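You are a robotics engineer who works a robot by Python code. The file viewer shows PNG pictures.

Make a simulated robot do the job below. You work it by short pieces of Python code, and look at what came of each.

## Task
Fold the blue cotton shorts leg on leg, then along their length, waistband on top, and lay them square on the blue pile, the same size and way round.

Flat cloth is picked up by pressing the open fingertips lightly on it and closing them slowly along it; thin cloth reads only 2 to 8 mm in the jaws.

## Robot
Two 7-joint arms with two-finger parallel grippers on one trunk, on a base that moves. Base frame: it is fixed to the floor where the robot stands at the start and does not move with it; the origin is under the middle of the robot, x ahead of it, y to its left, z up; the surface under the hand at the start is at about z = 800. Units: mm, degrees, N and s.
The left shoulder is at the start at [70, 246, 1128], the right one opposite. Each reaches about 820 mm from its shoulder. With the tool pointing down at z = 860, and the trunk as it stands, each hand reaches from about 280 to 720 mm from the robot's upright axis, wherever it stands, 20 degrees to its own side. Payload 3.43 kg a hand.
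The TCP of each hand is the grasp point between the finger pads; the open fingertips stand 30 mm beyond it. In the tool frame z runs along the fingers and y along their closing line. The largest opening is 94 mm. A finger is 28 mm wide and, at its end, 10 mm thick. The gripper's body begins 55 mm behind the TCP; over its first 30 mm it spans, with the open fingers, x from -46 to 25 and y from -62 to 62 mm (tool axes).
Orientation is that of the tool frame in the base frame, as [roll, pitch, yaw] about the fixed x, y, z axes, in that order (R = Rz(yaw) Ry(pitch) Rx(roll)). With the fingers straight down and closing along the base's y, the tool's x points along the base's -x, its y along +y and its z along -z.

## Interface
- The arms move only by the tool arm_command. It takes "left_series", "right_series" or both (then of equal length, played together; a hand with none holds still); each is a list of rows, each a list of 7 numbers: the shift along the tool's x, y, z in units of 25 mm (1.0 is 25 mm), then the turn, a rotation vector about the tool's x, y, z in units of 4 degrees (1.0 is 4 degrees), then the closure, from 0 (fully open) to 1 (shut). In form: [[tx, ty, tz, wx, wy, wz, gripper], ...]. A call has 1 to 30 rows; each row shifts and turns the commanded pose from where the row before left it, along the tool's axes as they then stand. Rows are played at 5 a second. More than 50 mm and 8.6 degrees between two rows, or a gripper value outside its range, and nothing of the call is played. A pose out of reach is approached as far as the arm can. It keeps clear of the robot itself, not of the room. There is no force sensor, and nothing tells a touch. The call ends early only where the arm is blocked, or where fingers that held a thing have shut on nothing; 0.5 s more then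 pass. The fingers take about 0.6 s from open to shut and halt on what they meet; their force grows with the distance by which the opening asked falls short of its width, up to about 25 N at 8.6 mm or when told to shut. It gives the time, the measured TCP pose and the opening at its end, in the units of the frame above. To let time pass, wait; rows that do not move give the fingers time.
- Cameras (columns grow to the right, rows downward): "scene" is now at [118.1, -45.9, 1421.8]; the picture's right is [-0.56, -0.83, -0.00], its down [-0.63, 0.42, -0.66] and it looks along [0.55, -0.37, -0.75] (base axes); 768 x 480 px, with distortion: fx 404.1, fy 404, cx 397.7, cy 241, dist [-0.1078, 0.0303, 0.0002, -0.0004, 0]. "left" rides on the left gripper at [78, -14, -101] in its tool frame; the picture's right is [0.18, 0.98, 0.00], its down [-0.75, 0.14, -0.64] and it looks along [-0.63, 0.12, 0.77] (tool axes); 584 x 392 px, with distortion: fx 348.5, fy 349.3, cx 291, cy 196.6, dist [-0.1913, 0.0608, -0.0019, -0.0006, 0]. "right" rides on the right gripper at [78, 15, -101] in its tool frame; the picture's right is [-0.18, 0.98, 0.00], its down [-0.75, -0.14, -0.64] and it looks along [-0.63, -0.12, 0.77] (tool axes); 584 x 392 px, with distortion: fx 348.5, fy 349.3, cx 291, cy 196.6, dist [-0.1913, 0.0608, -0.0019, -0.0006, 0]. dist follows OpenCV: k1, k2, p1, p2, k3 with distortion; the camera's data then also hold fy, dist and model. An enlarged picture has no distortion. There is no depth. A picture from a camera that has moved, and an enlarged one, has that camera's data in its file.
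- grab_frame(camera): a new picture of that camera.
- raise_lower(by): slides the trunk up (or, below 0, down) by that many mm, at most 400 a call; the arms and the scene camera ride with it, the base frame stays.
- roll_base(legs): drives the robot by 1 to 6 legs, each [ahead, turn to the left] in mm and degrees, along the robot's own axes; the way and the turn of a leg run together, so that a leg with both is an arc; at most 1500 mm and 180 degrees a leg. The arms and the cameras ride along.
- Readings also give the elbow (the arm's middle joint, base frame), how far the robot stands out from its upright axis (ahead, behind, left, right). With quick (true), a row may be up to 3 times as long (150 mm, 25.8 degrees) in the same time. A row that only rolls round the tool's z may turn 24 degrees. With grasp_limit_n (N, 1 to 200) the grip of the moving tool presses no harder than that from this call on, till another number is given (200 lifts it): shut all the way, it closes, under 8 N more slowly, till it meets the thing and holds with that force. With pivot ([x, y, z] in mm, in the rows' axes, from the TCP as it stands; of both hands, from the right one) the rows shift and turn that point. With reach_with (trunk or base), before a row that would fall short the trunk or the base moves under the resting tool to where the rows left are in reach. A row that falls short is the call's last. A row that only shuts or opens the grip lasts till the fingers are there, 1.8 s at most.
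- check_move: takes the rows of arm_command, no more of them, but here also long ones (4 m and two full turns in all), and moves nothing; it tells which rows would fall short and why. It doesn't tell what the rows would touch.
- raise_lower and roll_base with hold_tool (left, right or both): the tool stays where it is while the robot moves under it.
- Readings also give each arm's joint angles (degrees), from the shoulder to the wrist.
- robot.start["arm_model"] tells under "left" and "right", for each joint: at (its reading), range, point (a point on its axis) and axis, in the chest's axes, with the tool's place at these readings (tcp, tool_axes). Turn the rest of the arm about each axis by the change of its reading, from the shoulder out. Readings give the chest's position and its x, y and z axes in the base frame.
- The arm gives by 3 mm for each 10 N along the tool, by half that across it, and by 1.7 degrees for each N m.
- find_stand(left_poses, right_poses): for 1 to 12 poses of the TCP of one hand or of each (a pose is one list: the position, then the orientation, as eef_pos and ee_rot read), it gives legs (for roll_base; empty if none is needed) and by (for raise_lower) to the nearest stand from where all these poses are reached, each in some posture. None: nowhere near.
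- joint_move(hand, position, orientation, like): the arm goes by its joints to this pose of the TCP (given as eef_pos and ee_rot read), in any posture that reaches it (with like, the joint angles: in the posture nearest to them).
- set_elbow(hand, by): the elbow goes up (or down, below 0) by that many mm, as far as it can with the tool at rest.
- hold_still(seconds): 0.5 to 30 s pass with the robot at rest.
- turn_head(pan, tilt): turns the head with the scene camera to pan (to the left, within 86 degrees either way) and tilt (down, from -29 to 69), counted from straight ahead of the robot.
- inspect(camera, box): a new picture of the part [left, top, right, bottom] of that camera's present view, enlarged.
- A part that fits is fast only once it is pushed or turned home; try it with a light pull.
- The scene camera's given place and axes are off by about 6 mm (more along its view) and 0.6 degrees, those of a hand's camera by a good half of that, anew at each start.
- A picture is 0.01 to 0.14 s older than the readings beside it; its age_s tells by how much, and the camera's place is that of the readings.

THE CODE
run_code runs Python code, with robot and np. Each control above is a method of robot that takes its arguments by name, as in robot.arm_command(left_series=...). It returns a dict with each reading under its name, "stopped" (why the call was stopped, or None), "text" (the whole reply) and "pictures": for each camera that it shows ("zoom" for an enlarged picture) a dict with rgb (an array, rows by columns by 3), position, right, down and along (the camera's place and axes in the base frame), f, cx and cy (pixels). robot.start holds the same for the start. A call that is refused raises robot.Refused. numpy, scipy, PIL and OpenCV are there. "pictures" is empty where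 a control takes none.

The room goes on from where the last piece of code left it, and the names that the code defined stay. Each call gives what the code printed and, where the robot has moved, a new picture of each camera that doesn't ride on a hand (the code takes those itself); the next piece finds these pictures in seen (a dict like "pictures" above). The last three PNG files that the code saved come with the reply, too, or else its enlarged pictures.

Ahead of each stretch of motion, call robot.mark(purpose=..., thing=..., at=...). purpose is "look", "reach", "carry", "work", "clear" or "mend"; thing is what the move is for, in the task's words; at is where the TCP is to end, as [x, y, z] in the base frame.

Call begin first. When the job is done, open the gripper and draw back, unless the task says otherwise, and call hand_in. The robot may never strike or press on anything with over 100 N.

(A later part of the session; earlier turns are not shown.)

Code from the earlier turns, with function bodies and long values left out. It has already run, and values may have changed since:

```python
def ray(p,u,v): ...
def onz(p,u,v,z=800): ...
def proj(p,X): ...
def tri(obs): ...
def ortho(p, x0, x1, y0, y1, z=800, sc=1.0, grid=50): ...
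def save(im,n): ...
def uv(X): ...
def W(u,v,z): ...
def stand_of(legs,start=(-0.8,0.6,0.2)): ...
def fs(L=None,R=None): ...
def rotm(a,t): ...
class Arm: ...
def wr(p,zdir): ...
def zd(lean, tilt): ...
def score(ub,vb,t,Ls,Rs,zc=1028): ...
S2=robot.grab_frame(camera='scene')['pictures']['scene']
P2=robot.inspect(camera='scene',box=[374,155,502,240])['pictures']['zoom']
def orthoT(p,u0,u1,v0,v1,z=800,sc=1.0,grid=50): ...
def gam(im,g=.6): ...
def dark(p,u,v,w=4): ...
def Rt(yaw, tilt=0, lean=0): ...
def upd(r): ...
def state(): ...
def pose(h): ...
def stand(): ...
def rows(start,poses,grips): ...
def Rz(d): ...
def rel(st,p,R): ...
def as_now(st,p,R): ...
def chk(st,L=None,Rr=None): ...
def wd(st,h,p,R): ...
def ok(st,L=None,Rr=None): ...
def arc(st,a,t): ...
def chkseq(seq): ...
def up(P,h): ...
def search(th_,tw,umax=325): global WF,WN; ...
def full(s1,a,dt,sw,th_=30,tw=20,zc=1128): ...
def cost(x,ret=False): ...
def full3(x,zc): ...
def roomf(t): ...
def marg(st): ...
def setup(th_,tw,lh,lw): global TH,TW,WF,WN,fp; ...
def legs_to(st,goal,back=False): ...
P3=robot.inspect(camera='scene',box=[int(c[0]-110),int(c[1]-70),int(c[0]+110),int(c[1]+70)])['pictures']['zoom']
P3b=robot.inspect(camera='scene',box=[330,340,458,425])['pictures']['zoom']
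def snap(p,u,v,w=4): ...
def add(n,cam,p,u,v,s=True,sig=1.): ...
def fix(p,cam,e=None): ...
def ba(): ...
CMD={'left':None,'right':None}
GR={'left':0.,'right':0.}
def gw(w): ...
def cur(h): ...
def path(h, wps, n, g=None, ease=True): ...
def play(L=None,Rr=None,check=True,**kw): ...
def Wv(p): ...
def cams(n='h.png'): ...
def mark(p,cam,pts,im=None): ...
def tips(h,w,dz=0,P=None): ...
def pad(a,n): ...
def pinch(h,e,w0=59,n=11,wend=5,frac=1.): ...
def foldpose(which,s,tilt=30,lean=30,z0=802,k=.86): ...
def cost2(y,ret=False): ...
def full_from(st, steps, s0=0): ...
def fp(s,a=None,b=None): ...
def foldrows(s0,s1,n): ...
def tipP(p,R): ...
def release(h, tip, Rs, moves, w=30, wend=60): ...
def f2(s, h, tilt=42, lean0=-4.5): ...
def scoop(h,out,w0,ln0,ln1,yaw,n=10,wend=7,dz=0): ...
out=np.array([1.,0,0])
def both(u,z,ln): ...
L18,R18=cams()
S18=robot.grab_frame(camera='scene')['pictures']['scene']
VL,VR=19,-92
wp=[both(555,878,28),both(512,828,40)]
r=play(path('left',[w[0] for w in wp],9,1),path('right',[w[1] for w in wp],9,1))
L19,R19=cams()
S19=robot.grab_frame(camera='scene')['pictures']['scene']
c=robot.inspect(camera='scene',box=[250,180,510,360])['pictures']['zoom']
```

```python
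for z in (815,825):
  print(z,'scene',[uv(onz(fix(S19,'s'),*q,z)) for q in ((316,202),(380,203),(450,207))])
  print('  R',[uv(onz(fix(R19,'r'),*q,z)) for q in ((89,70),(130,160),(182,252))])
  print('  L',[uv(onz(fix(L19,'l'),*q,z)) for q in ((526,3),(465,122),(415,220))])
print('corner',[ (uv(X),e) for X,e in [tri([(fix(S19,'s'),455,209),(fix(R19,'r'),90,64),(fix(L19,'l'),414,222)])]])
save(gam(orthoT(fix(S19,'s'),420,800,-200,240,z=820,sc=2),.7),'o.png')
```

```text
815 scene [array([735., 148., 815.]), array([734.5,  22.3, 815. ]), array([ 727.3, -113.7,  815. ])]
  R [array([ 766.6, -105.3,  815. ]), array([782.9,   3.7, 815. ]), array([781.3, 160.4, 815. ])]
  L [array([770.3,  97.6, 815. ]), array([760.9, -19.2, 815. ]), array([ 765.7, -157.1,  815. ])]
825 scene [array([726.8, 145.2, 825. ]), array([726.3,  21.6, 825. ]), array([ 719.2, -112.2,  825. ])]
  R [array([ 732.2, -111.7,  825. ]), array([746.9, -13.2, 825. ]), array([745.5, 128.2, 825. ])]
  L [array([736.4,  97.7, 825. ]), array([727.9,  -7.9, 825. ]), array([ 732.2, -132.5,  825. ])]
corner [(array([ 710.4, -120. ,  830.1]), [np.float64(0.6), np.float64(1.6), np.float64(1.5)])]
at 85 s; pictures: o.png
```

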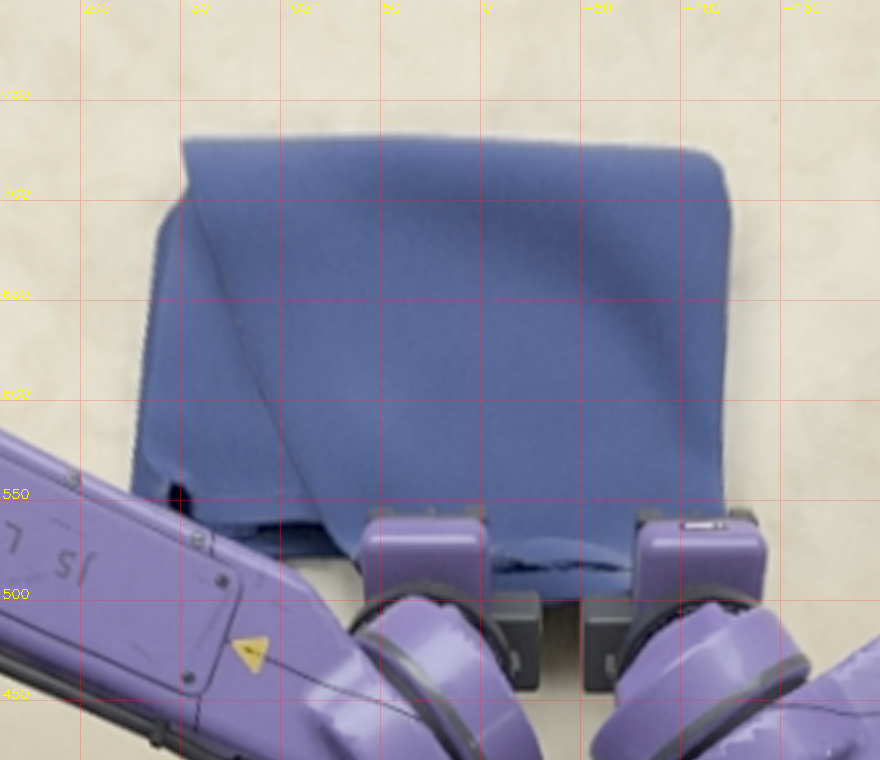

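```python
def rel2(h,i):
    tip=(512,VL if h=='left' else VR+1,828);yaw=90 if h=='left' else 270;sg=1 if h=='left' else -1
    return release(h,tip,Rt(yaw,0,40),[((-34,0,16),Rt(yaw,0,32)),((-52,0,45),Rt(yaw,0,20)),((-40,sg*10,100),Rt(yaw,0,8)),((20,sg*40,135),Rt(yaw,0,0))],w=34,wend=70)
a=rel2('left',0);b=rel2('right',1)
robot.mark(purpose="clear",thing="blue cotton shorts",at=Wv(a[0][-1][0]))
r=play(a,b)
L20,R20=cams()
S20=robot.grab_frame(camera='scene')['pictures']['scene']
```

```text
left [532.7  59.2 992.8] err [ 0.7  0.2 -0.2] 0.3 w 70.0
right [ 531.9 -132.3  991.4] err [-0.1 -1.3 -1.6] 0.2 w 70.4
t 88.2 stopped None trunk 1125.6
at 88 s; pictures: scene, h.png
```

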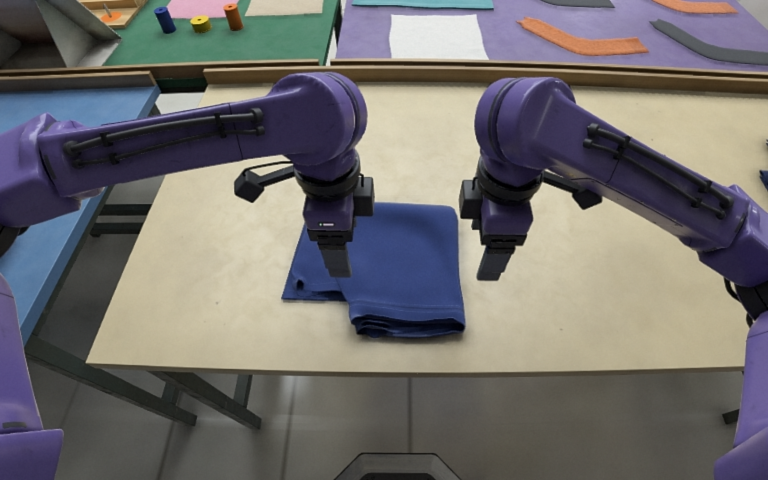

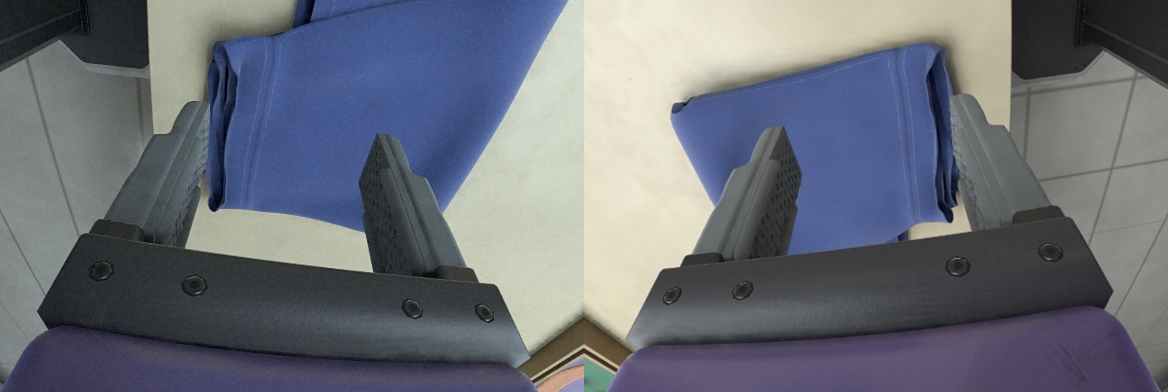

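```python
c=robot.inspect(camera='scene',box=[270,190,490,350])['pictures']['zoom'];save(gam(c['rgb'],.55),'z1.png')
save(gam(orthoT(fix(S20,'s'),420,800,-200,240,z=815,sc=2),.7),'o.png')
a=robot.inspect(camera='left',box=[170,0,400,230])['pictures']['zoom'];b=robot.inspect(camera='right',box=[60,20,400,250])['pictures']['zoom']
save(np.hstack([gam(a['rgb'],.55),gam(b['rgb'],.55)]),'h.png')
```

```text
at 88 s; pictures: z1.png, o.png, h.png
```

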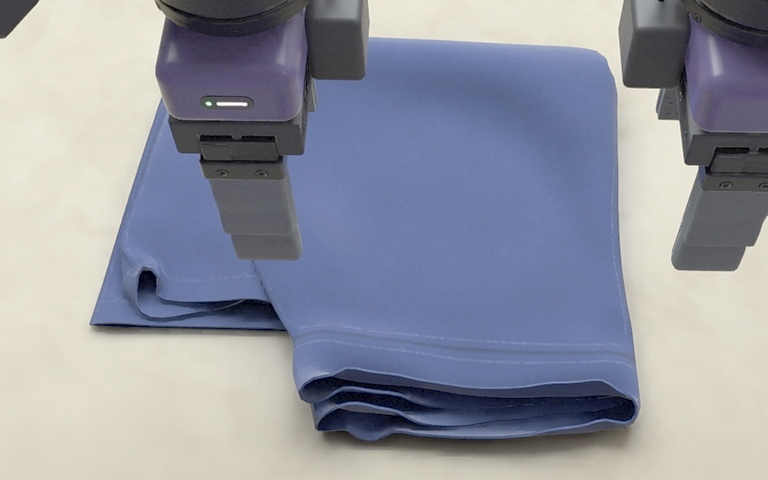

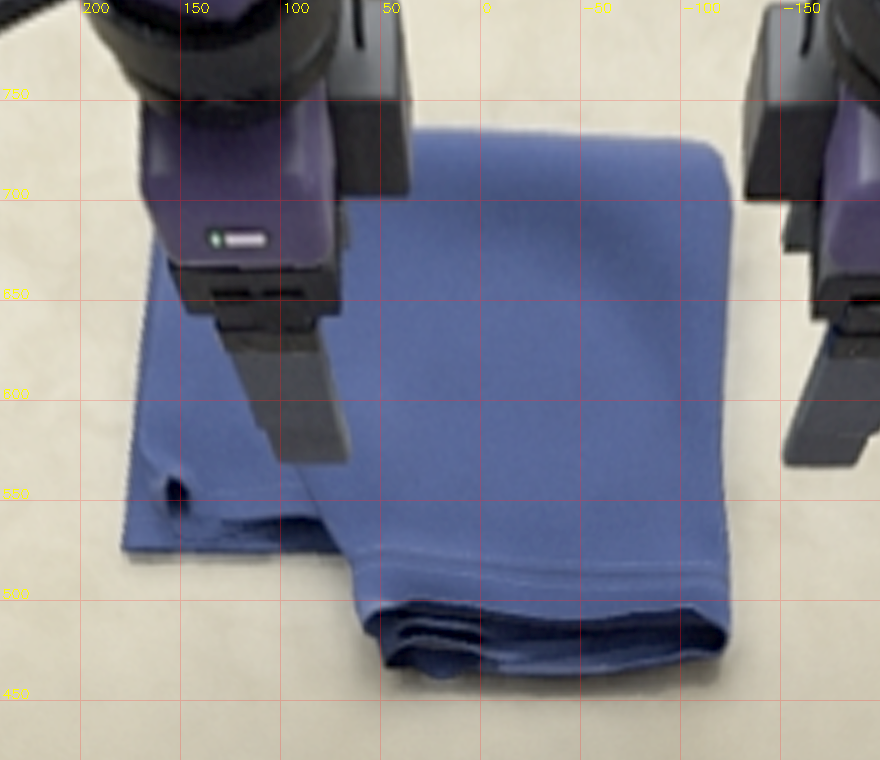

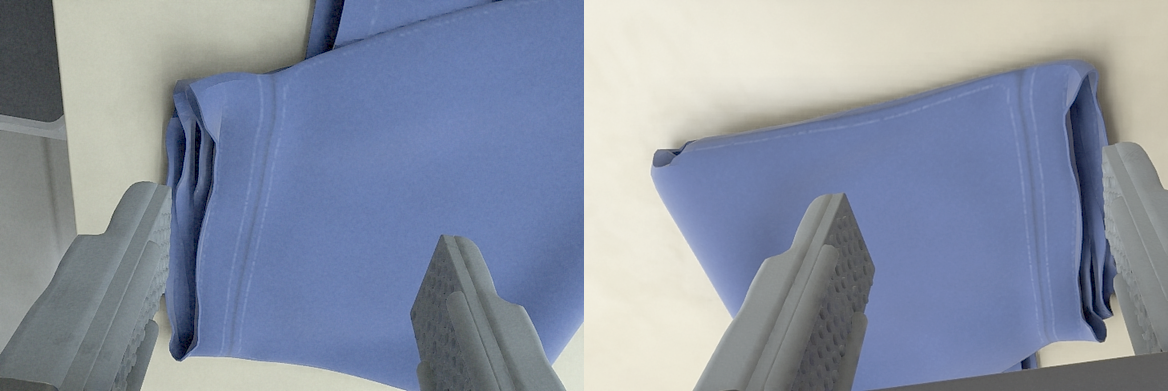

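```python
print('right foot',uv(onz(fix(S2,'s'),511,376,0)))
def pl(v,z,t): return tipP((887,v,z),Rt(0,t,0)),tipP((712,v,z),Rt(180,t,0))
DR=[(-865,1000,28),(-950,935,36),(-1010,888,42),(-1056,864,46),(-1100,880,40),(-1115,930,25)]
st=tuple(stand())
for s_ in ((315,-820,-55),(320,-860,-55),(340,-860,-45),(300,-800,-65),(305,-840,-62)):
    s_=s_+(1126,)
    seq=[(st,tipP((640,100,1030),Rt(90,0,-25)),tipP((640,-75,1030),Rt(270,0,-25)))]+[(s_,*pl(*d)) for d in DR]
    print(s_,round(roomf(s_[2])),chkseq(seq)[:330].replace('\n',' | '))
```

```text
right foot [  459.9 -1160.      0. ]
(315, -820, -55, 1126) 328 right hand would fall short: row 2 (row 2: joint 2 at its end (1 is at the shoulder); short by 25.0 mm and 2.0 degrees; another posture of the arm reaches the last pose; with reach_with the robot looks for a place from which the rows are in reach)
(320, -860, -55, 1126) 328 right hand would fall short: row 2, 3 (row 2: joint 2 at its end (1 is at the shoulder); short by 48.0 mm and 3.0 degrees; no clear posture reaches the last pose from here; it does with the base 200.0 mm ahead and 0.0 to the left; with reach_with the robot looks for a place from which the rows are in reach)
(340, -860, -45, 1126) 351 every row is in reach
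(300, -800, -65, 1126) 308 right hand would fall short: row 2, 3, 4, 5, 6, 7 (row 2: joint 2 at its end (1 is at the shoulder); short by 114.0 mm and 5.0 degrees; no clear posture reaches the last pose from here; it does with the base 300.0 mm ahead and 0.0 to the left; with reach_with the robot looks for a place from which the rows are in reach)
(305, -840, -62, 1126) 314 right hand would fall short: row 2, 3, 4, 5, 6, 7 (row 2: the arm would meet the robot's body; short by 111.0 mm and 6.0 degrees; no clear posture reaches the last pose from here; it does with the base 200.0 mm ahead and 0.0 to the left; with reach_with the robot looks for a place from which the rows are in reach)
at 88 s; pictures: scene
```

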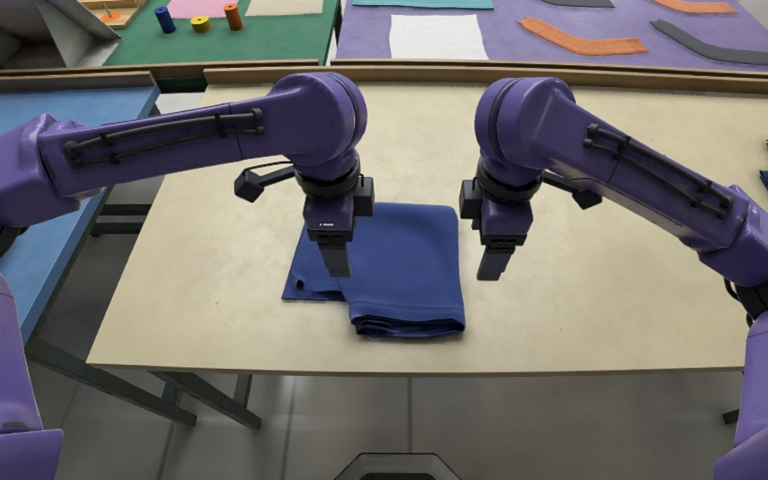

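```python
VL,VR=100,-76
def b2(u,z,ln): return tipP((u,VL,z),Rt(90,0,ln)),tipP((u-3,VR,z),Rt(270,0,ln))
for ln in (-18,-14):
    print(ln,chkseq([(st,*b2(708,855,-9)),(st,*b2(708,804,-9)),(st,*b2(688,806,ln)),(st,*b2(670,900,-12)),(st,*b2(590,1040,-12))])[:300])
for s_ in ((350,-830,-42),(345,-835,-45),(360,-835,-38)):
    s_=s_+(1126,)
    seq=[(st,tipP((640,100,1030),Rt(90,0,-25)),tipP((640,-75,1030),Rt(270,0,-25)))]+[(s_,*pl(*d)) for d in [(-810,1030,24)]+DR]
    print(s_,round(roomf(s_[2])),chkseq(seq)[:330].replace('\n',' | '))
```

```text
-18 every row is in reach
-14 every row is in reach
(350, -830, -42, 1126) 357 left hand would fall short: row 7 (row 7: the arm is stretched; short by 29.0 mm and 4.0 degrees; another posture of the arm reaches the last pose; with reach_with the robot looks for a place from which the rows are in reach)
(345, -835, -45, 1126) 351 every row is in reach
(360, -835, -38, 1126) 366 left hand would fall short: row 7, 8 (row 7: the arm is stretched; short by 45.0 mm and 5.0 degrees; another posture of the arm reaches the last pose; with reach_with the robot looks for a place from which the rows are in reach)
at 88 s; pictures: scene
```

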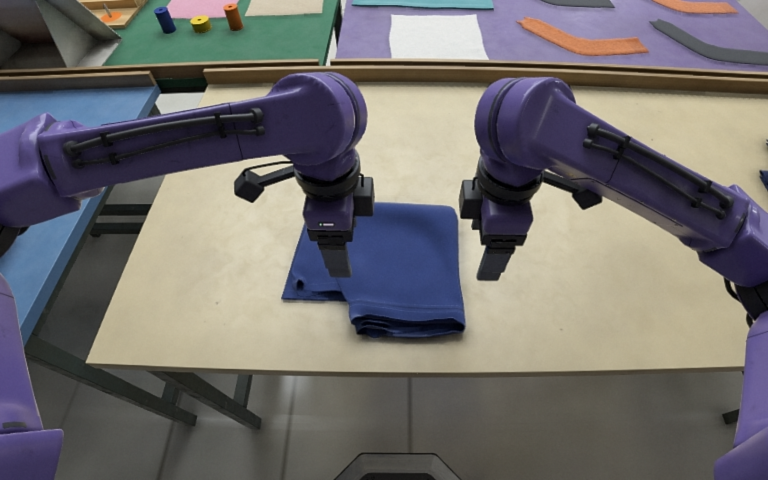

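```python
hl,hr=b2(708,862,-9)
robot.mark(purpose="reach",thing="folded blue shorts, at the fold",at=Wv(hl[0]))
w1=b2(680,915,-6)
r=play(path('left',[w1[0],hl],9,gw(60)),path('right',[w1[1],hr],9,gw(60)))
L21,R21=cams()
save(np.hstack([mark(L21,'l',tips('left',60,-55)),mark(R21,'r',tips('right',60,-55))]),'h.png')
S21=robot.grab_frame(camera='scene')['pictures']['scene']
```

```text
left [712.7  99.5 891.1] err [ 0.  -0.5 -0.5] 0.3 w 61.0
right [709.7 -77.1 890.2] err [ 0.  -1.1 -1.4] 0.2 w 60.3
t 90.6 stopped None trunk 1124.2
at 91 s; pictures: scene, h.png
```

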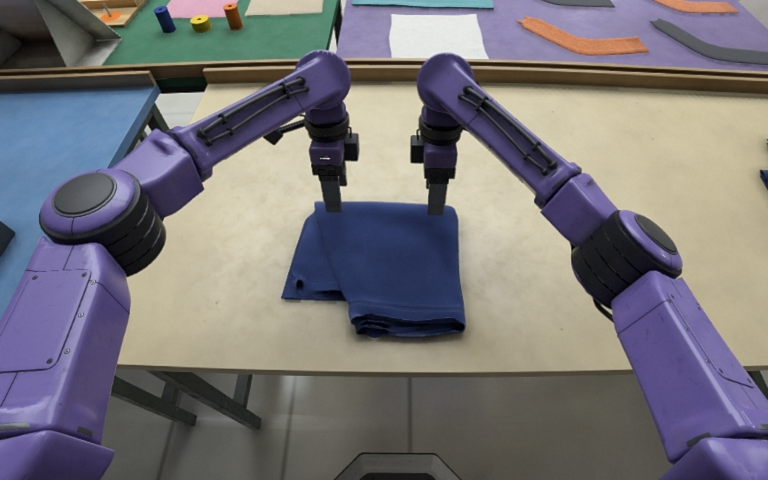

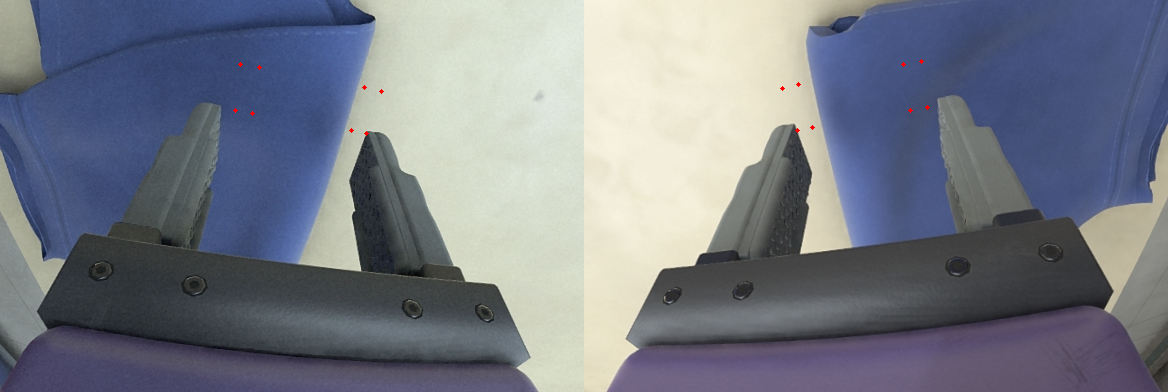

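```python
hl,hr=b2(708,805.2,-9)
r=play(path('left',[hl],7),path('right',[hr],7))
L22,R22=cams()
```

```text
left [713.1  99.9 836. ] err [ 0.4 -0.1  1.2] 0.2 w 60.8
right [709.9 -76.1 835.6] err [ 0.2 -0.1  0.8] 0.3 w 60.5
t 92.7 stopped None trunk 1126.2
at 93 s; pictures: scene, h.png
```

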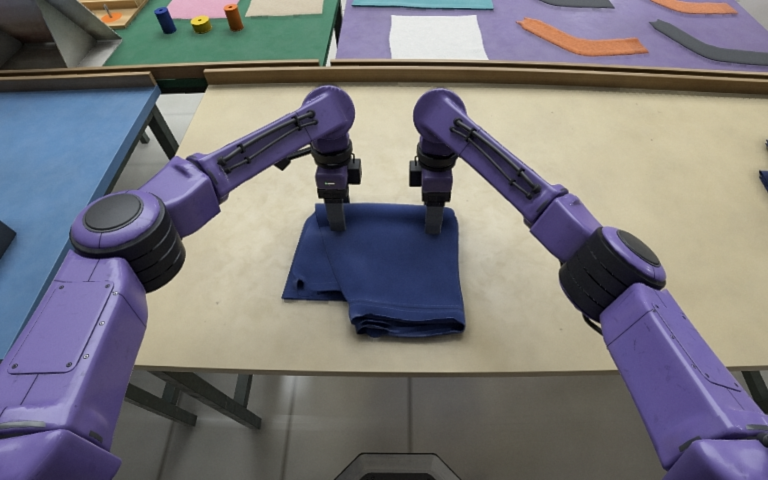

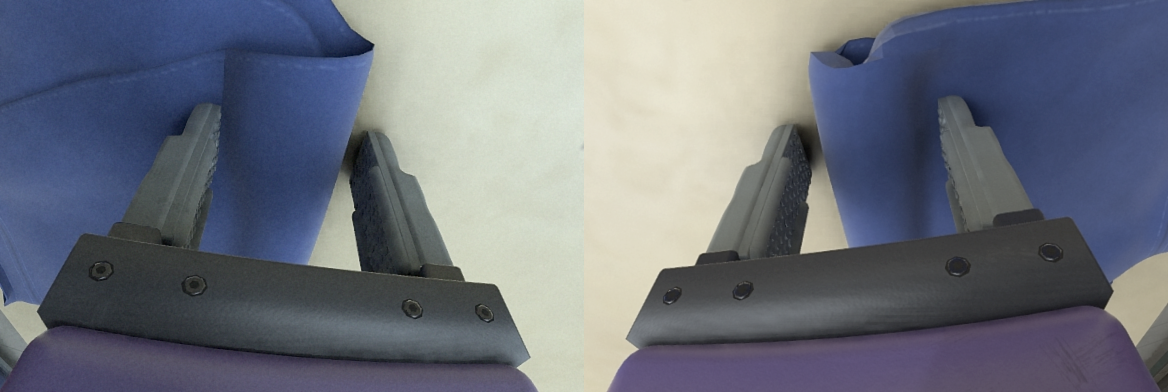

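```python
robot.mark(purpose="work",thing="folded blue shorts, pinch the fold",at=Wv((692,VL,836)))
r=play(scoop('left',out,60,-9,-16,90,n=10,wend=13),scoop('right',out,60,-9,-16,270,n=10,wend=13),grasp_limit_n=18)
a=robot.inspect(camera='left',box=[170,0,420,220])['pictures']['zoom'];b=robot.inspect(camera='right',box=[160,0,410,220])['pictures']['zoom']
save(np.hstack([gam(a['rgb'],.55),gam(b['rgb'],.55)]),'h.png')
c=robot.inspect(camera='scene',box=[270,190,490,350])['pictures']['zoom'];save(gam(c['rgb'],.55),'z1.png')
for h in CMD: p,R=pose(h);print(h,p+30*R[:,2])
```

```text
left [693.6  99.3 839.6] err [ 0.7 -0.7  2.7] 0.2 w 11.9
right [689.7 -75.9 837.3] err [-0.2  0.1  0.4] 0.2 w 12.1
t 96.5 stopped None trunk 1126.0
left [685.23466044  99.22167667 810.77666928]
right [681.51992873 -75.94168151 808.43346019]
at 97 s; pictures: scene, h.png, z1.png
```

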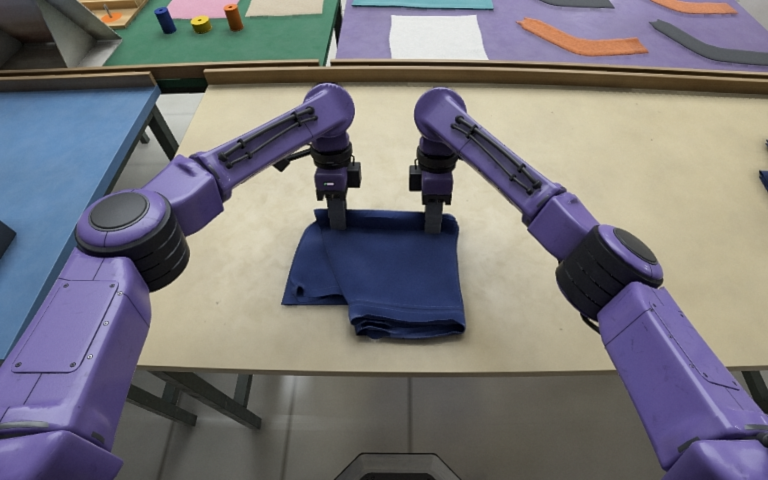

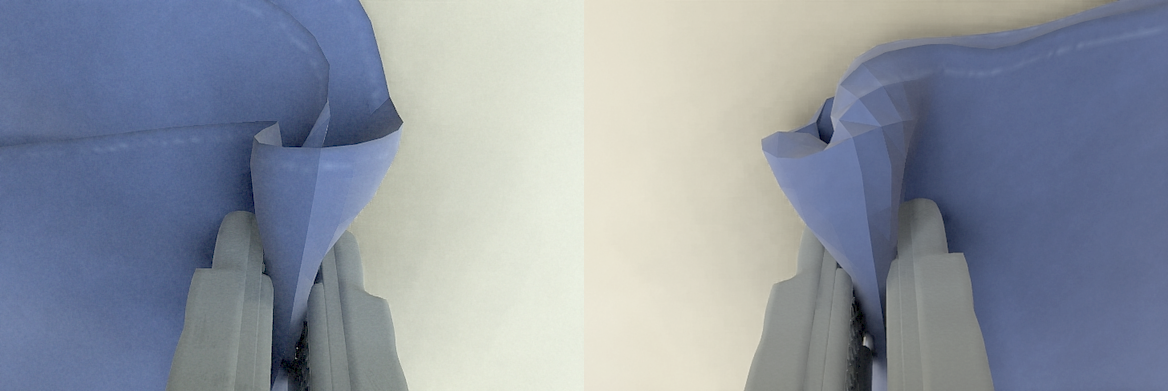

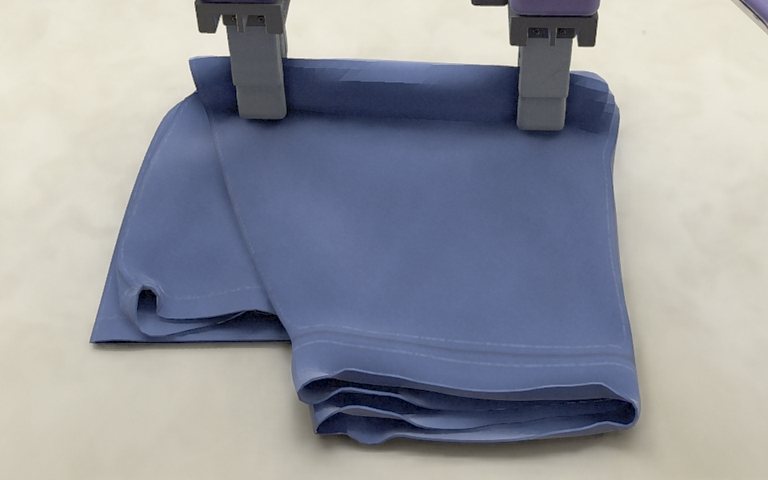

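```python
wp=[b2(678,850,-15),b2(650,930,-14),b2(595,1010,-14),b2(545,1070,-14)]
robot.mark(purpose="carry",thing="folded blue shorts",at=Wv(wp[-1][0][0]))
r=play(path('left',[w[0] for w in wp],14,1),path('right',[w[1] for w in wp],14,1))
L23,R23=cams()
S23=robot.grab_frame(camera='scene')['pictures']['scene']
c=robot.inspect(camera='scene',box=[220,120,540,340])['pictures']['zoom'];save(gam(c['rgb'],.55),'z1.png')
```

```text
left [ 553.4   99.8 1097.9] err [ 1.2 -0.2 -1.2] 0.4 w 11.0
right [ 548.8  -76.3 1097.5] err [-0.4 -0.3 -1.6] 0.1 w 11.5
t 99.8 stopped None trunk 1126.4
at 102 s; pictures: scene, h.png, z1.png
```

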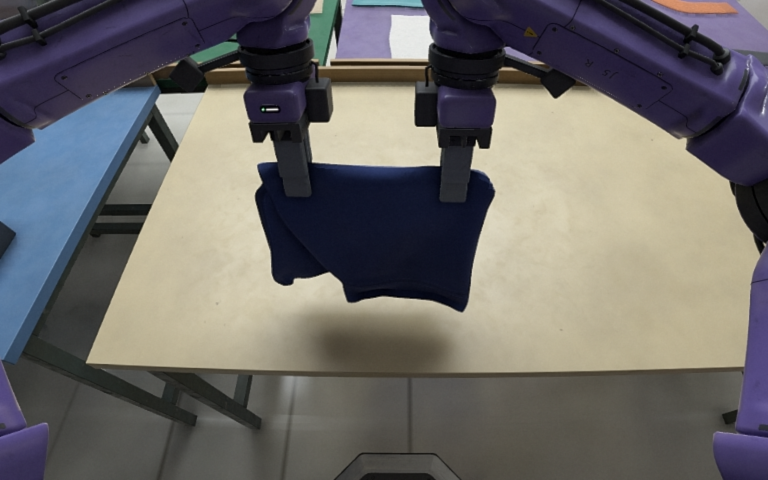

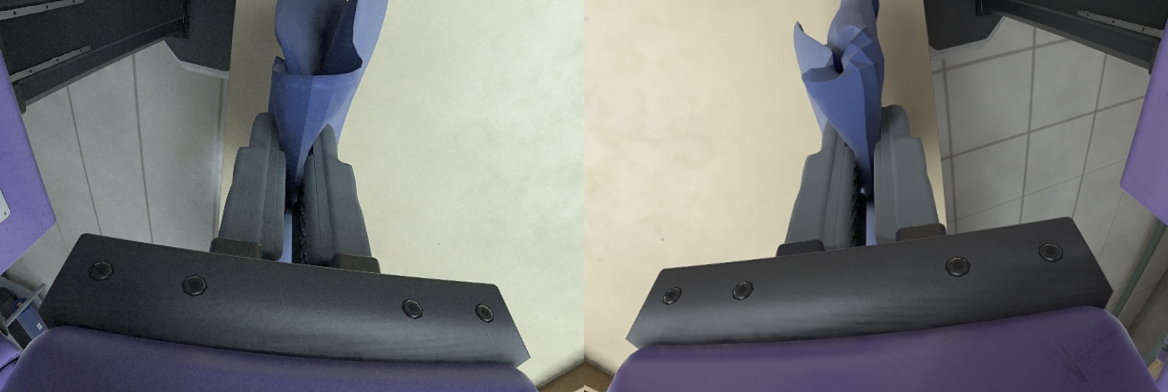

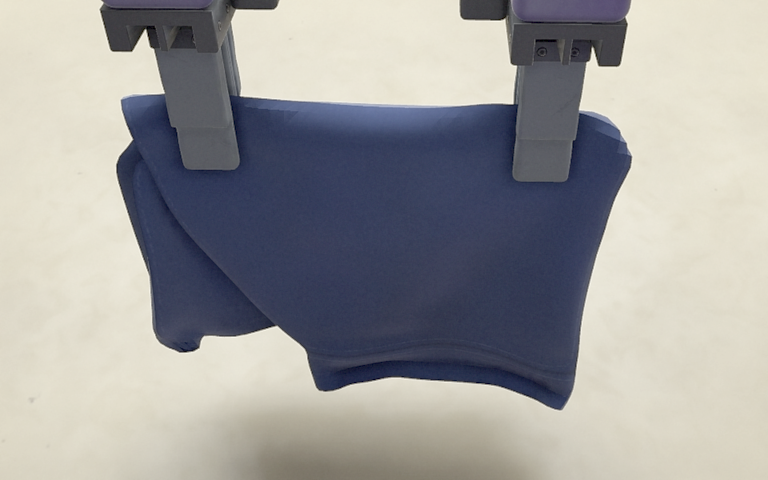

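```python
SF=(345,-835,-45,1126)
def pk(c,yaw,t):
    # packet frame: centre of the two tips, yaw (0 = as picked up), t = lean of fingers back toward the hanging side
    M=Rz(yaw);return tipP(np.array(c)+M@[1.5,88,0],M@Rt(90,0,-t)),tipP(np.array(c)+M@[-1.5,-88,0],M@Rt(270,0,-t))
st=tuple(stand())
cF,_=as_now(SF,(799,-815,1068),np.eye(3));yF=-90-SF[2]+st[2];c0=np.array([543.5,12,1070.])
print(cF,yF)
wp=[pk(c0+(cF-c0)*k+np.array([25,0,0])*np.sin(np.pi*k),yF*k,14+8*k) for k in (.25,.5,.75,1)]
a=path('left',[w[0] for w in wp],14,1);b=path('right',[w[1] for w in wp],14,1)
seq=[(st,*w) for w in wp]+[(SF,*pk((799,v,z),-90,t)) for v,z,t in [(-820,1030,24)]+DR]
t=chkseq(seq);print(t)
lg=[[0,float(-82-st[2])],[472,0],[609*np.radians(37),37]]
s_=st
for l in lg: s_=arc(s_,*l);print(np.round(s_))
if 'short' not in t:
    robot.mark(purpose="carry",thing="folded blue shorts, to the blue pile",at=Wv((887,-826,1096)))
    r=play(a,b)
    if r and not r['stopped']:
        r=upd(robot.roll_base(legs=lg));print(r['stopped'],r['clock'],stand(),r['left_gripper_width'],r['right_gripper_width']);CMD['left']=CMD['right']=None
        for h in CMD: p,R=pose(h);print(h,p+30*R[:,2])
        L24,R24=cams()
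```

```text
[ 410.38408783  317.87838723 1068.4       ] -44.13844903257512
every row is in reach
[ 109.  -22.  -82. 1126.]
[ 174. -489.  -82. 1126.]
[ 347. -835.  -45. 1126.]
left [ 482.   372.1 1095.2] err [ 1.2 -0.1 -1. ] 0.2 w 10.6
right [ 355.6  248.4 1093.7] err [-0.4  0.4 -2.5] 0.4 w 11.2
t 107.5 stopped None trunk 1125.8
None 117.1 [ 340.23100503 -819.39328971  -44.15187802 1125.8       ] 10.3 10.4
left [ 881.80431005 -793.85371297 1067.94408892]
right [ 705.43879322 -792.98789734 1066.08452673]
at 118 s; pictures: scene, h.png
```

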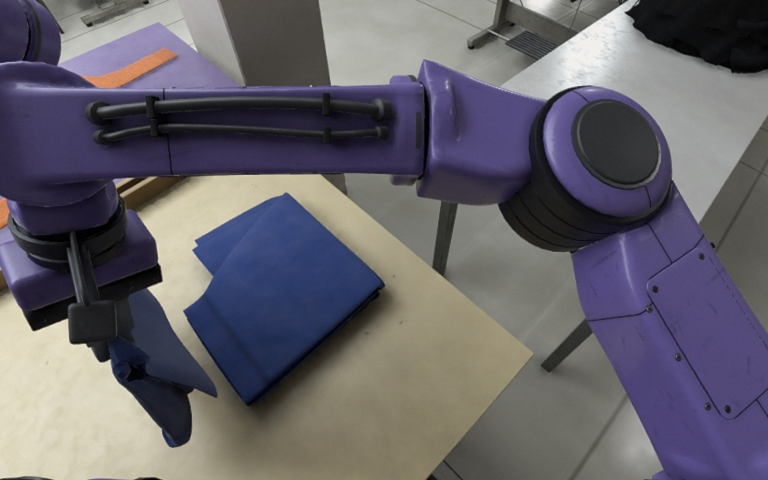

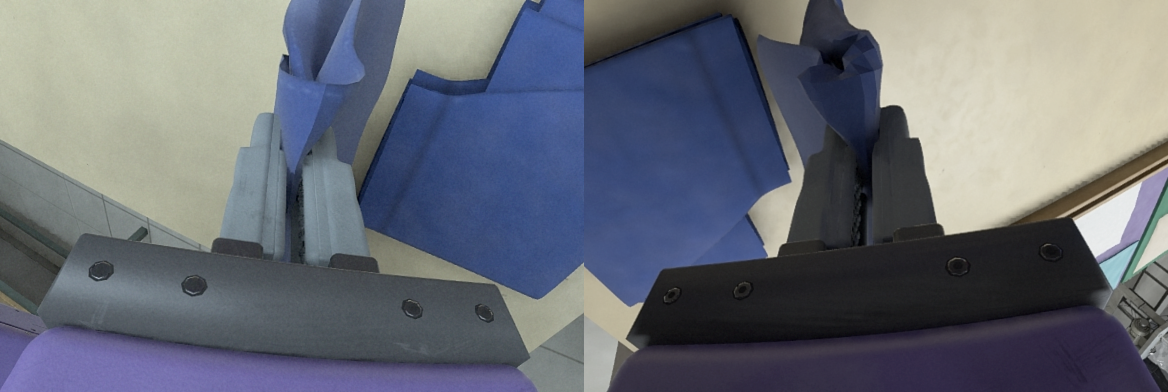

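```python
S24=robot.grab_frame(camera='scene')['pictures']['scene']
for n,o in (('flare',[(fix(S24,'s'),217,396),(fix(R24,'r'),174,34)]),('waistband near',[(fix(S24,'s'),178,446),(fix(R24,'r'),255,-2)]),
  ('pile waist outer',[(fix(S24,'s'),184,312),(fix(L24,'l'),409,83),(fix(R24,'r'),203,182)]),('pile fold far',[(fix(S24,'s'),287,193),(fix(P2,'s'),313,44),(fix(P3,'s'),425,9)]),
  ('pile fold near',[(fix(S24,'s'),384,283),(fix(L24,'l'),538,299),(fix(P3,'s'),715,243)]),('pile waist near',[(fix(S24,'s'),249,404),(fix(R24,'r'),150,18),(fix(P3b,'s'),452,381)])):
    X,e=tri(o);print(n,uv(X),e)
c=robot.inspect(camera='scene',box=[60,270,300,470])['pictures']['zoom'];save(gam(c['rgb'],.5),'z1.png')
st=tuple(stand())
for pts in ([(-790,985,24)]+[(-865,965,30),(-950,925,36),(-1010,888,42),(-1056,864,44),(-1095,880,36),(-1110,930,22)],):
    print(chkseq([(st,*pk((799,v,z),-90,t)) for v,z,t in pts]))
```

```text
flare [ 678.8 -817.5  882.3] [np.float64(0.5), np.float64(0.5)]
waistband near [ 673.4 -735.3  848.6] [np.float64(2.2), np.float64(2.2)]
pile waist outer [ 856.7 -837.6  832.3] [np.float64(0.6), np.float64(4.4), np.float64(3.8)]
pile fold far [  937.2 -1104.5   843.4] [np.float64(0.8), np.float64(0.2), np.float64(0.6)]
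pile fold near [  667.2 -1104.4   841.8] [np.float64(2.8), np.float64(2.3), np.float64(1.3)]
pile waist near [ 664.1 -836.2  830. ] [np.float64(2.9), np.float64(5.0), np.float64(2.7)]
every row is in reach
at 119 s; pictures: scene, z1.png
```

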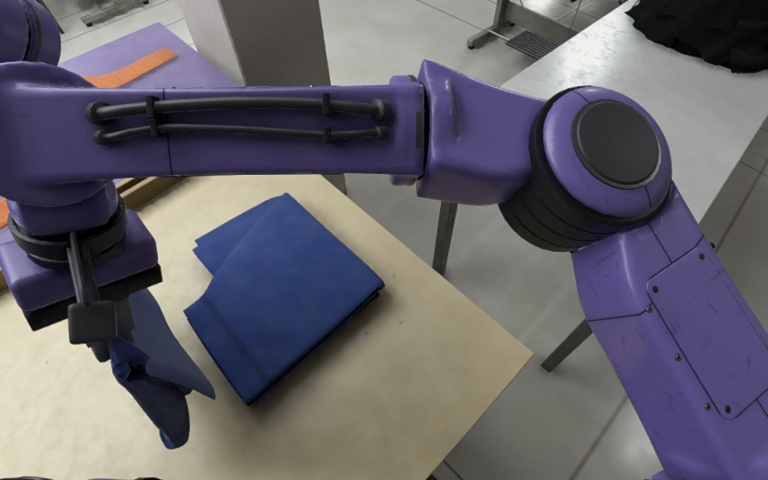

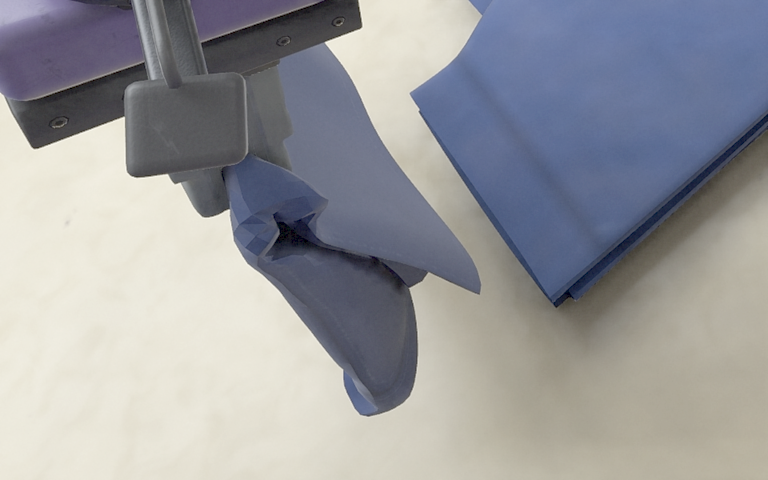

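```python
UC=798
wp=[pk((UC,v,z),-90,t) for v,z,t in [(-790,1030,22),(-800,1006,24),(-870,985,30),(-945,938,36),(-1005,895,41)]]
robot.mark(purpose="carry",thing="folded blue shorts, onto the blue pile",at=Wv(wp[-1][0][0]))
r=play(path('left',[w[0] for w in wp],20,1),path('right',[w[1] for w in wp],20,1))
L25,R25=cams()
S25=robot.grab_frame(camera='scene')['pictures']['scene']
c=robot.inspect(camera='scene',box=[110,170,430,450])['pictures']['zoom'];save(gam(c['rgb'],.5),'z1.png')
```

```text
left [  885.1 -1026.    917.7] err [-0.9  0.1  0.1] 0.2 w 10.1
right [  709.6 -1023.4   917.8] err [-0.4 -0.2  0.2] 0.2 w 10.3
t 123.4 stopped None trunk 1126.5
at 123 s; pictures: scene, h.png, z1.png
```

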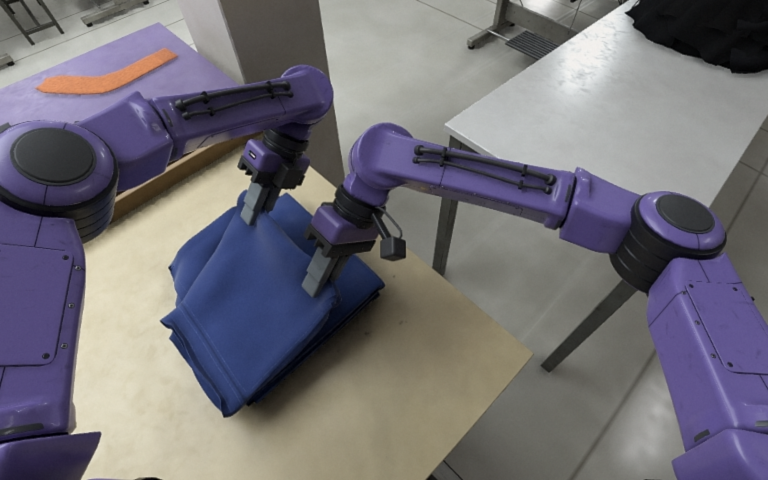

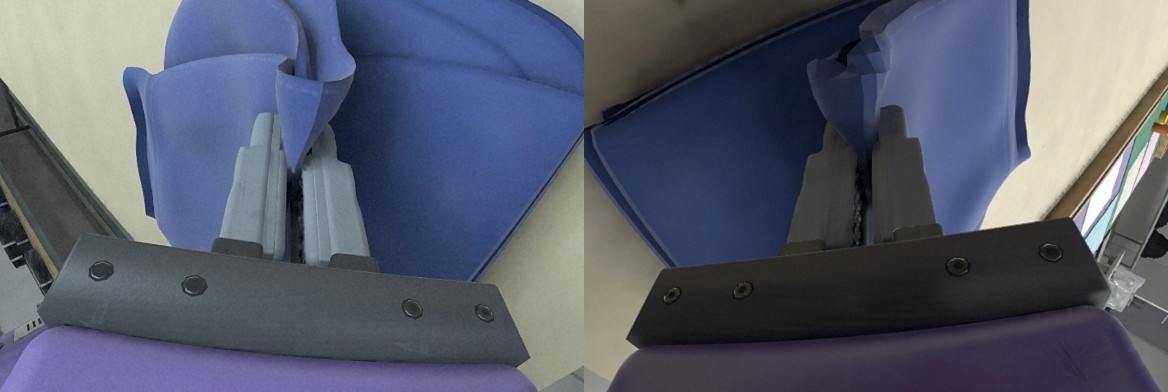

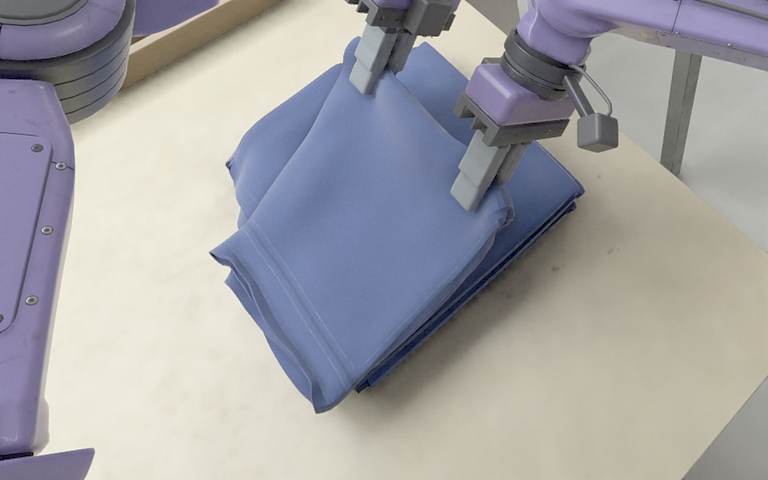

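```python
for n,o in (('waist outer top',[(fix(S25,'s'),160,320),(fix(L25,'l'),141,68),(fix(R25,'r'),428,148)]),('waist outer low',[(fix(S25,'s'),168,338),(fix(L25,'l'),124,70),(fix(R25,'r'),446,157)]),('waist near',[(fix(S25,'s'),226,417),(fix(L25,'l'),150,216)]),
   ('pile fold near',[(fix(S25,'s'),384,283),(fix(R25,'r'),8,128)])):
    X,e=tri(o);print(n,uv(X),e)
o1=gam(orthoT(fix(S24,'s'),600,1020,-1150,-750,z=843,sc=1.8),.6);o2=gam(orthoT(fix(S25,'s'),600,1020,-1150,-750,z=855,sc=1.8),.6)
save(np.hstack([o1,o2]),'o.png')
```

```text
waist outer top [ 845.4 -803.8  854.9] [np.float64(7.7), np.float64(0.9), np.float64(8.1)]
waist outer low [ 835.2 -798.3  863.6] [np.float64(18.8), np.float64(9.5), np.float64(10.9)]
waist near [ 662.  -804.1  855.2] [np.float64(4.4), np.float64(4.4)]
pile fold near [  658.1 -1095.8   870.3] [np.float64(2.9), np.float64(2.9)]
at 123 s; pictures: o.png
```

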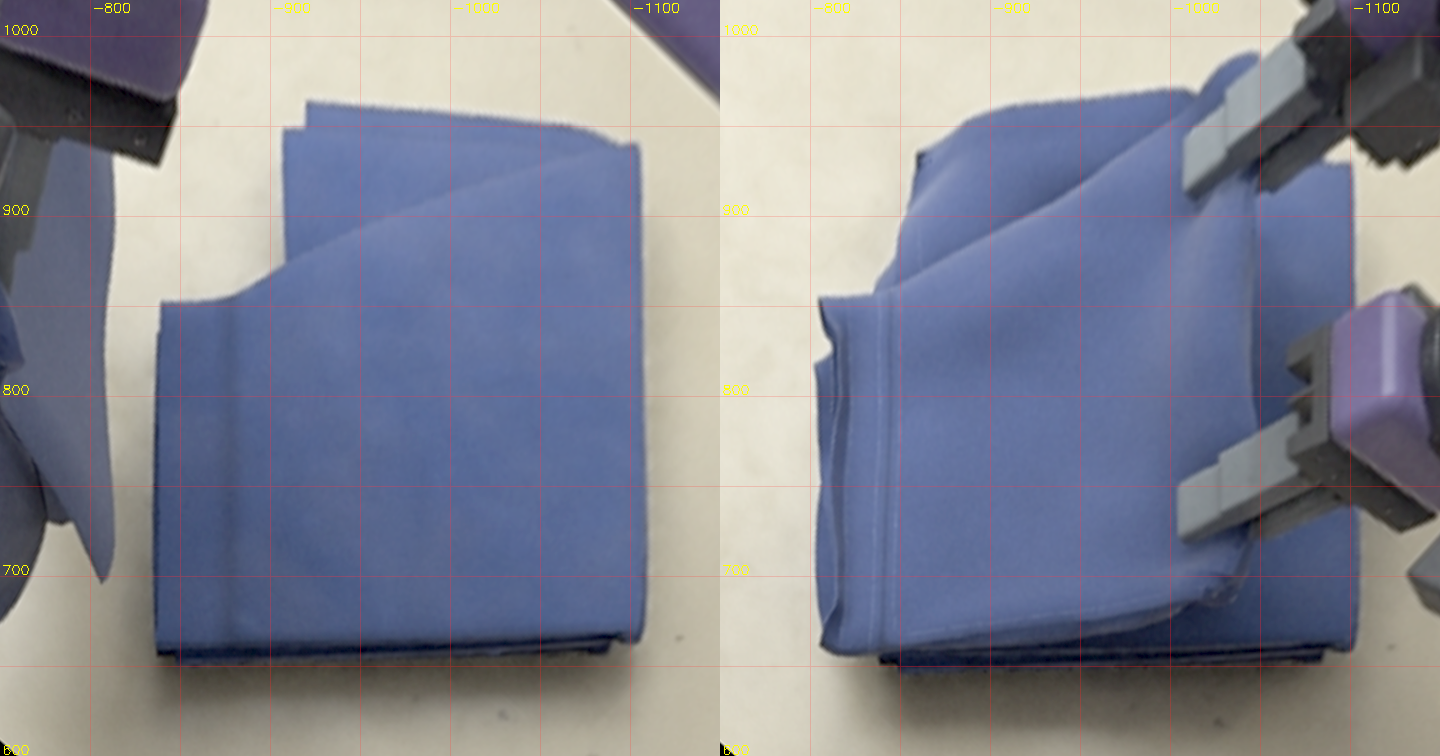

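```python
UC=799
wp=[pk((UC,v,z),-90,t) for v,z,t in [(-1035,874,43),(-1054,862,44)]]
robot.mark(purpose="carry",thing="folded blue shorts, onto the blue pile",at=Wv(wp[-1][0][0]))
r=play(path('left',[w[0] for w in wp],6,1),path('right',[w[1] for w in wp],6,1))
L26,R26=cams()
S26=robot.grab_frame(camera='scene')['pictures']['scene']
c=robot.inspect(camera='scene',box=[130,170,430,430])['pictures']['zoom'];save(gam(c['rgb'],.5),'z1.png')
o2=gam(orthoT(fix(S26,'s'),600,1020,-1150,-750,z=858,sc=1.8),.6);save(np.hstack([o1,o2]),'o.png')
```

```text
left [  886.4 -1076.3   883.9] err [-0.6  0.1  0.3] 0.5 w 10.1
right [  710.4 -1073.4   884.5] err [-0.6 -0.   0.9] 0.2 w 10.3
t 125.2 stopped None trunk 1125.6
at 125 s; pictures: scene, h.png, z1.png, o.png
```

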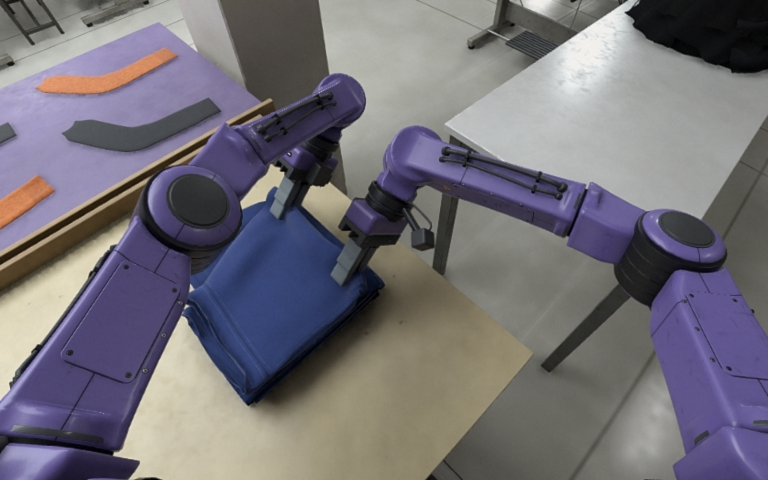

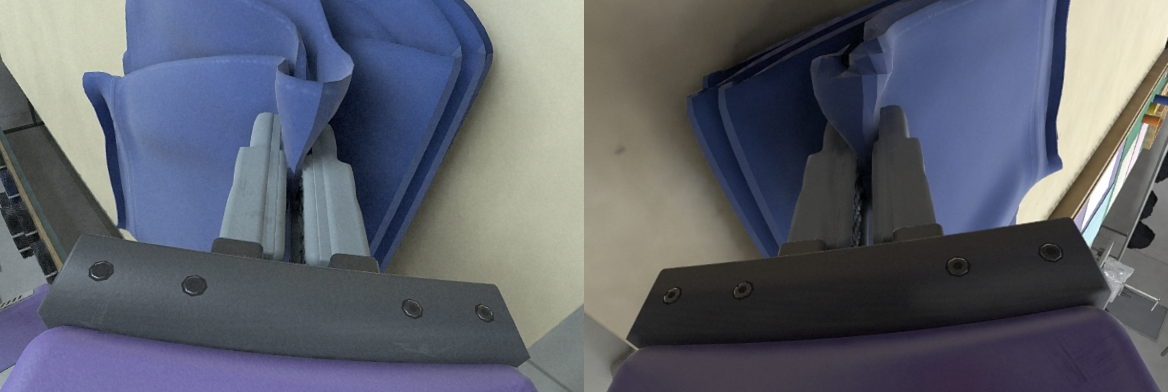

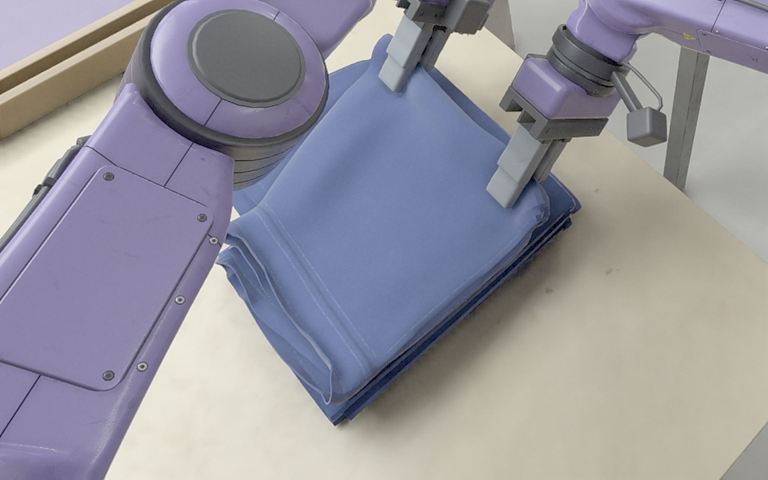

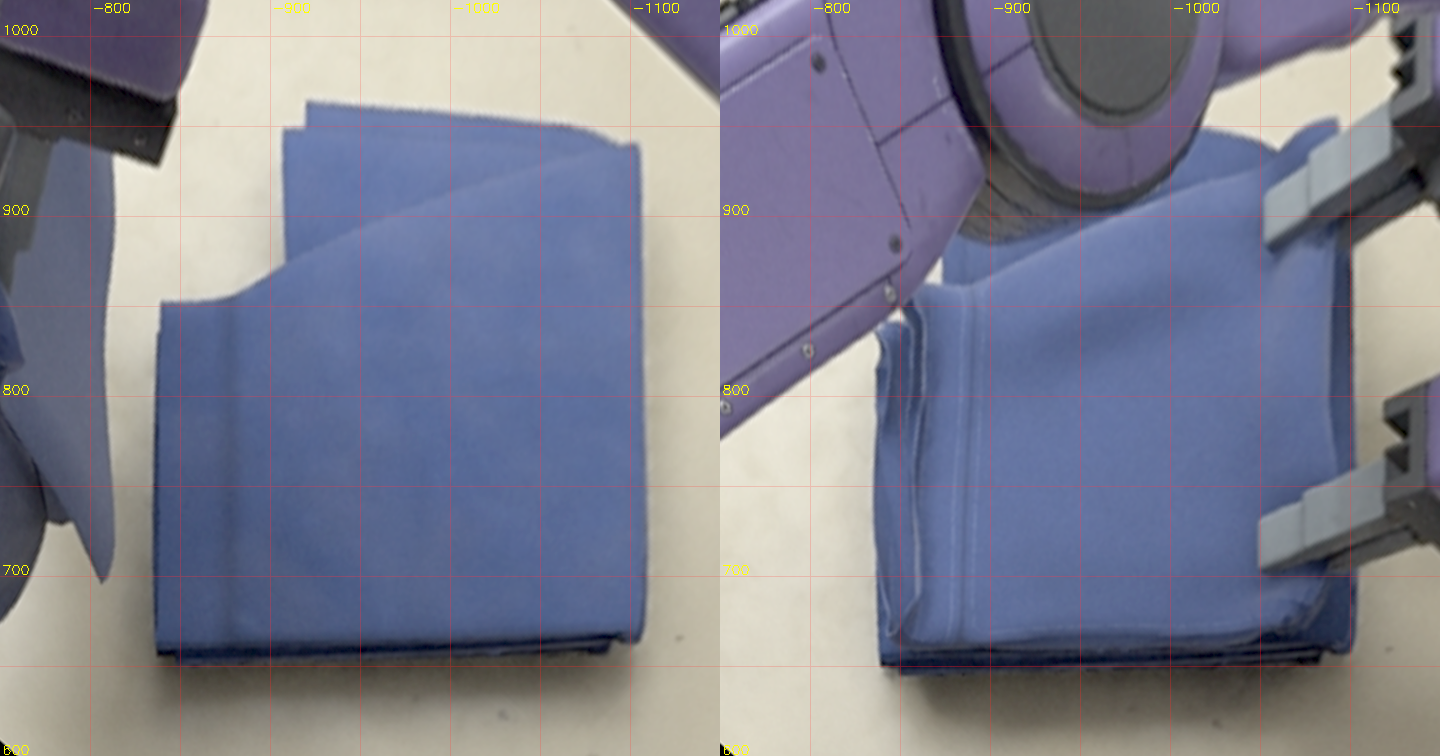

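```python
def relp(pts):
    wp=[pk((UC,v,z),-90,t) for v,z,t in pts];return wp
first=relp([(-1057,864,44),(-1059,867,44),(-1061,869,43)]);gs=[gw(18),gw(27),gw(34)]
rest=relp([(-1095,876,34),(-1120,895,24),(-1128,940,12)])
endL=tipP((930,-1075,1030),Rt(15,0));endR=tipP((600,-1150,1010),Rt(165,0))
ser=[]
for i,(h,e) in enumerate((('left',endL),('right',endR))):
    sv=CMD[h],GR[h];CMD[h]=first[-1][i];GR[h]=gw(34)
    a=path(h,[w[i] for w in rest]+[e],14);CMD[h],GR[h]=sv
    ser.append(([w[i] for w in first]+a[0],gs+[gw(34)]*6+list(np.linspace(gw(34),0,9)[1:])))
robot.mark(purpose="clear",thing="folded blue shorts on the pile",at=Wv(endL[0]))
r=play(*ser)
L27,R27=cams()
S27=robot.grab_frame(camera='scene')['pictures']['scene']
c=robot.inspect(camera='scene',box=[130,170,430,430])['pictures']['zoom'];save(gam(c['rgb'],.5),'z1.png')
o2=gam(orthoT(fix(S27,'s'),600,1020,-1150,-750,z=858,sc=1.8),.6);save(np.hstack([o1,o2]),'o.png')
```

```text
left [  929.5 -1075.1  1060.1] err [-0.5 -0.1  0.1] 0.2 w 94.0
right [  599.2 -1150.6  1040. ] err [-0.8 -0.6  0. ] 0.1 w 94.0
t 129.2 stopped None trunk 1125.8
at 129 s; pictures: scene, h.png, z1.png, o.png
```

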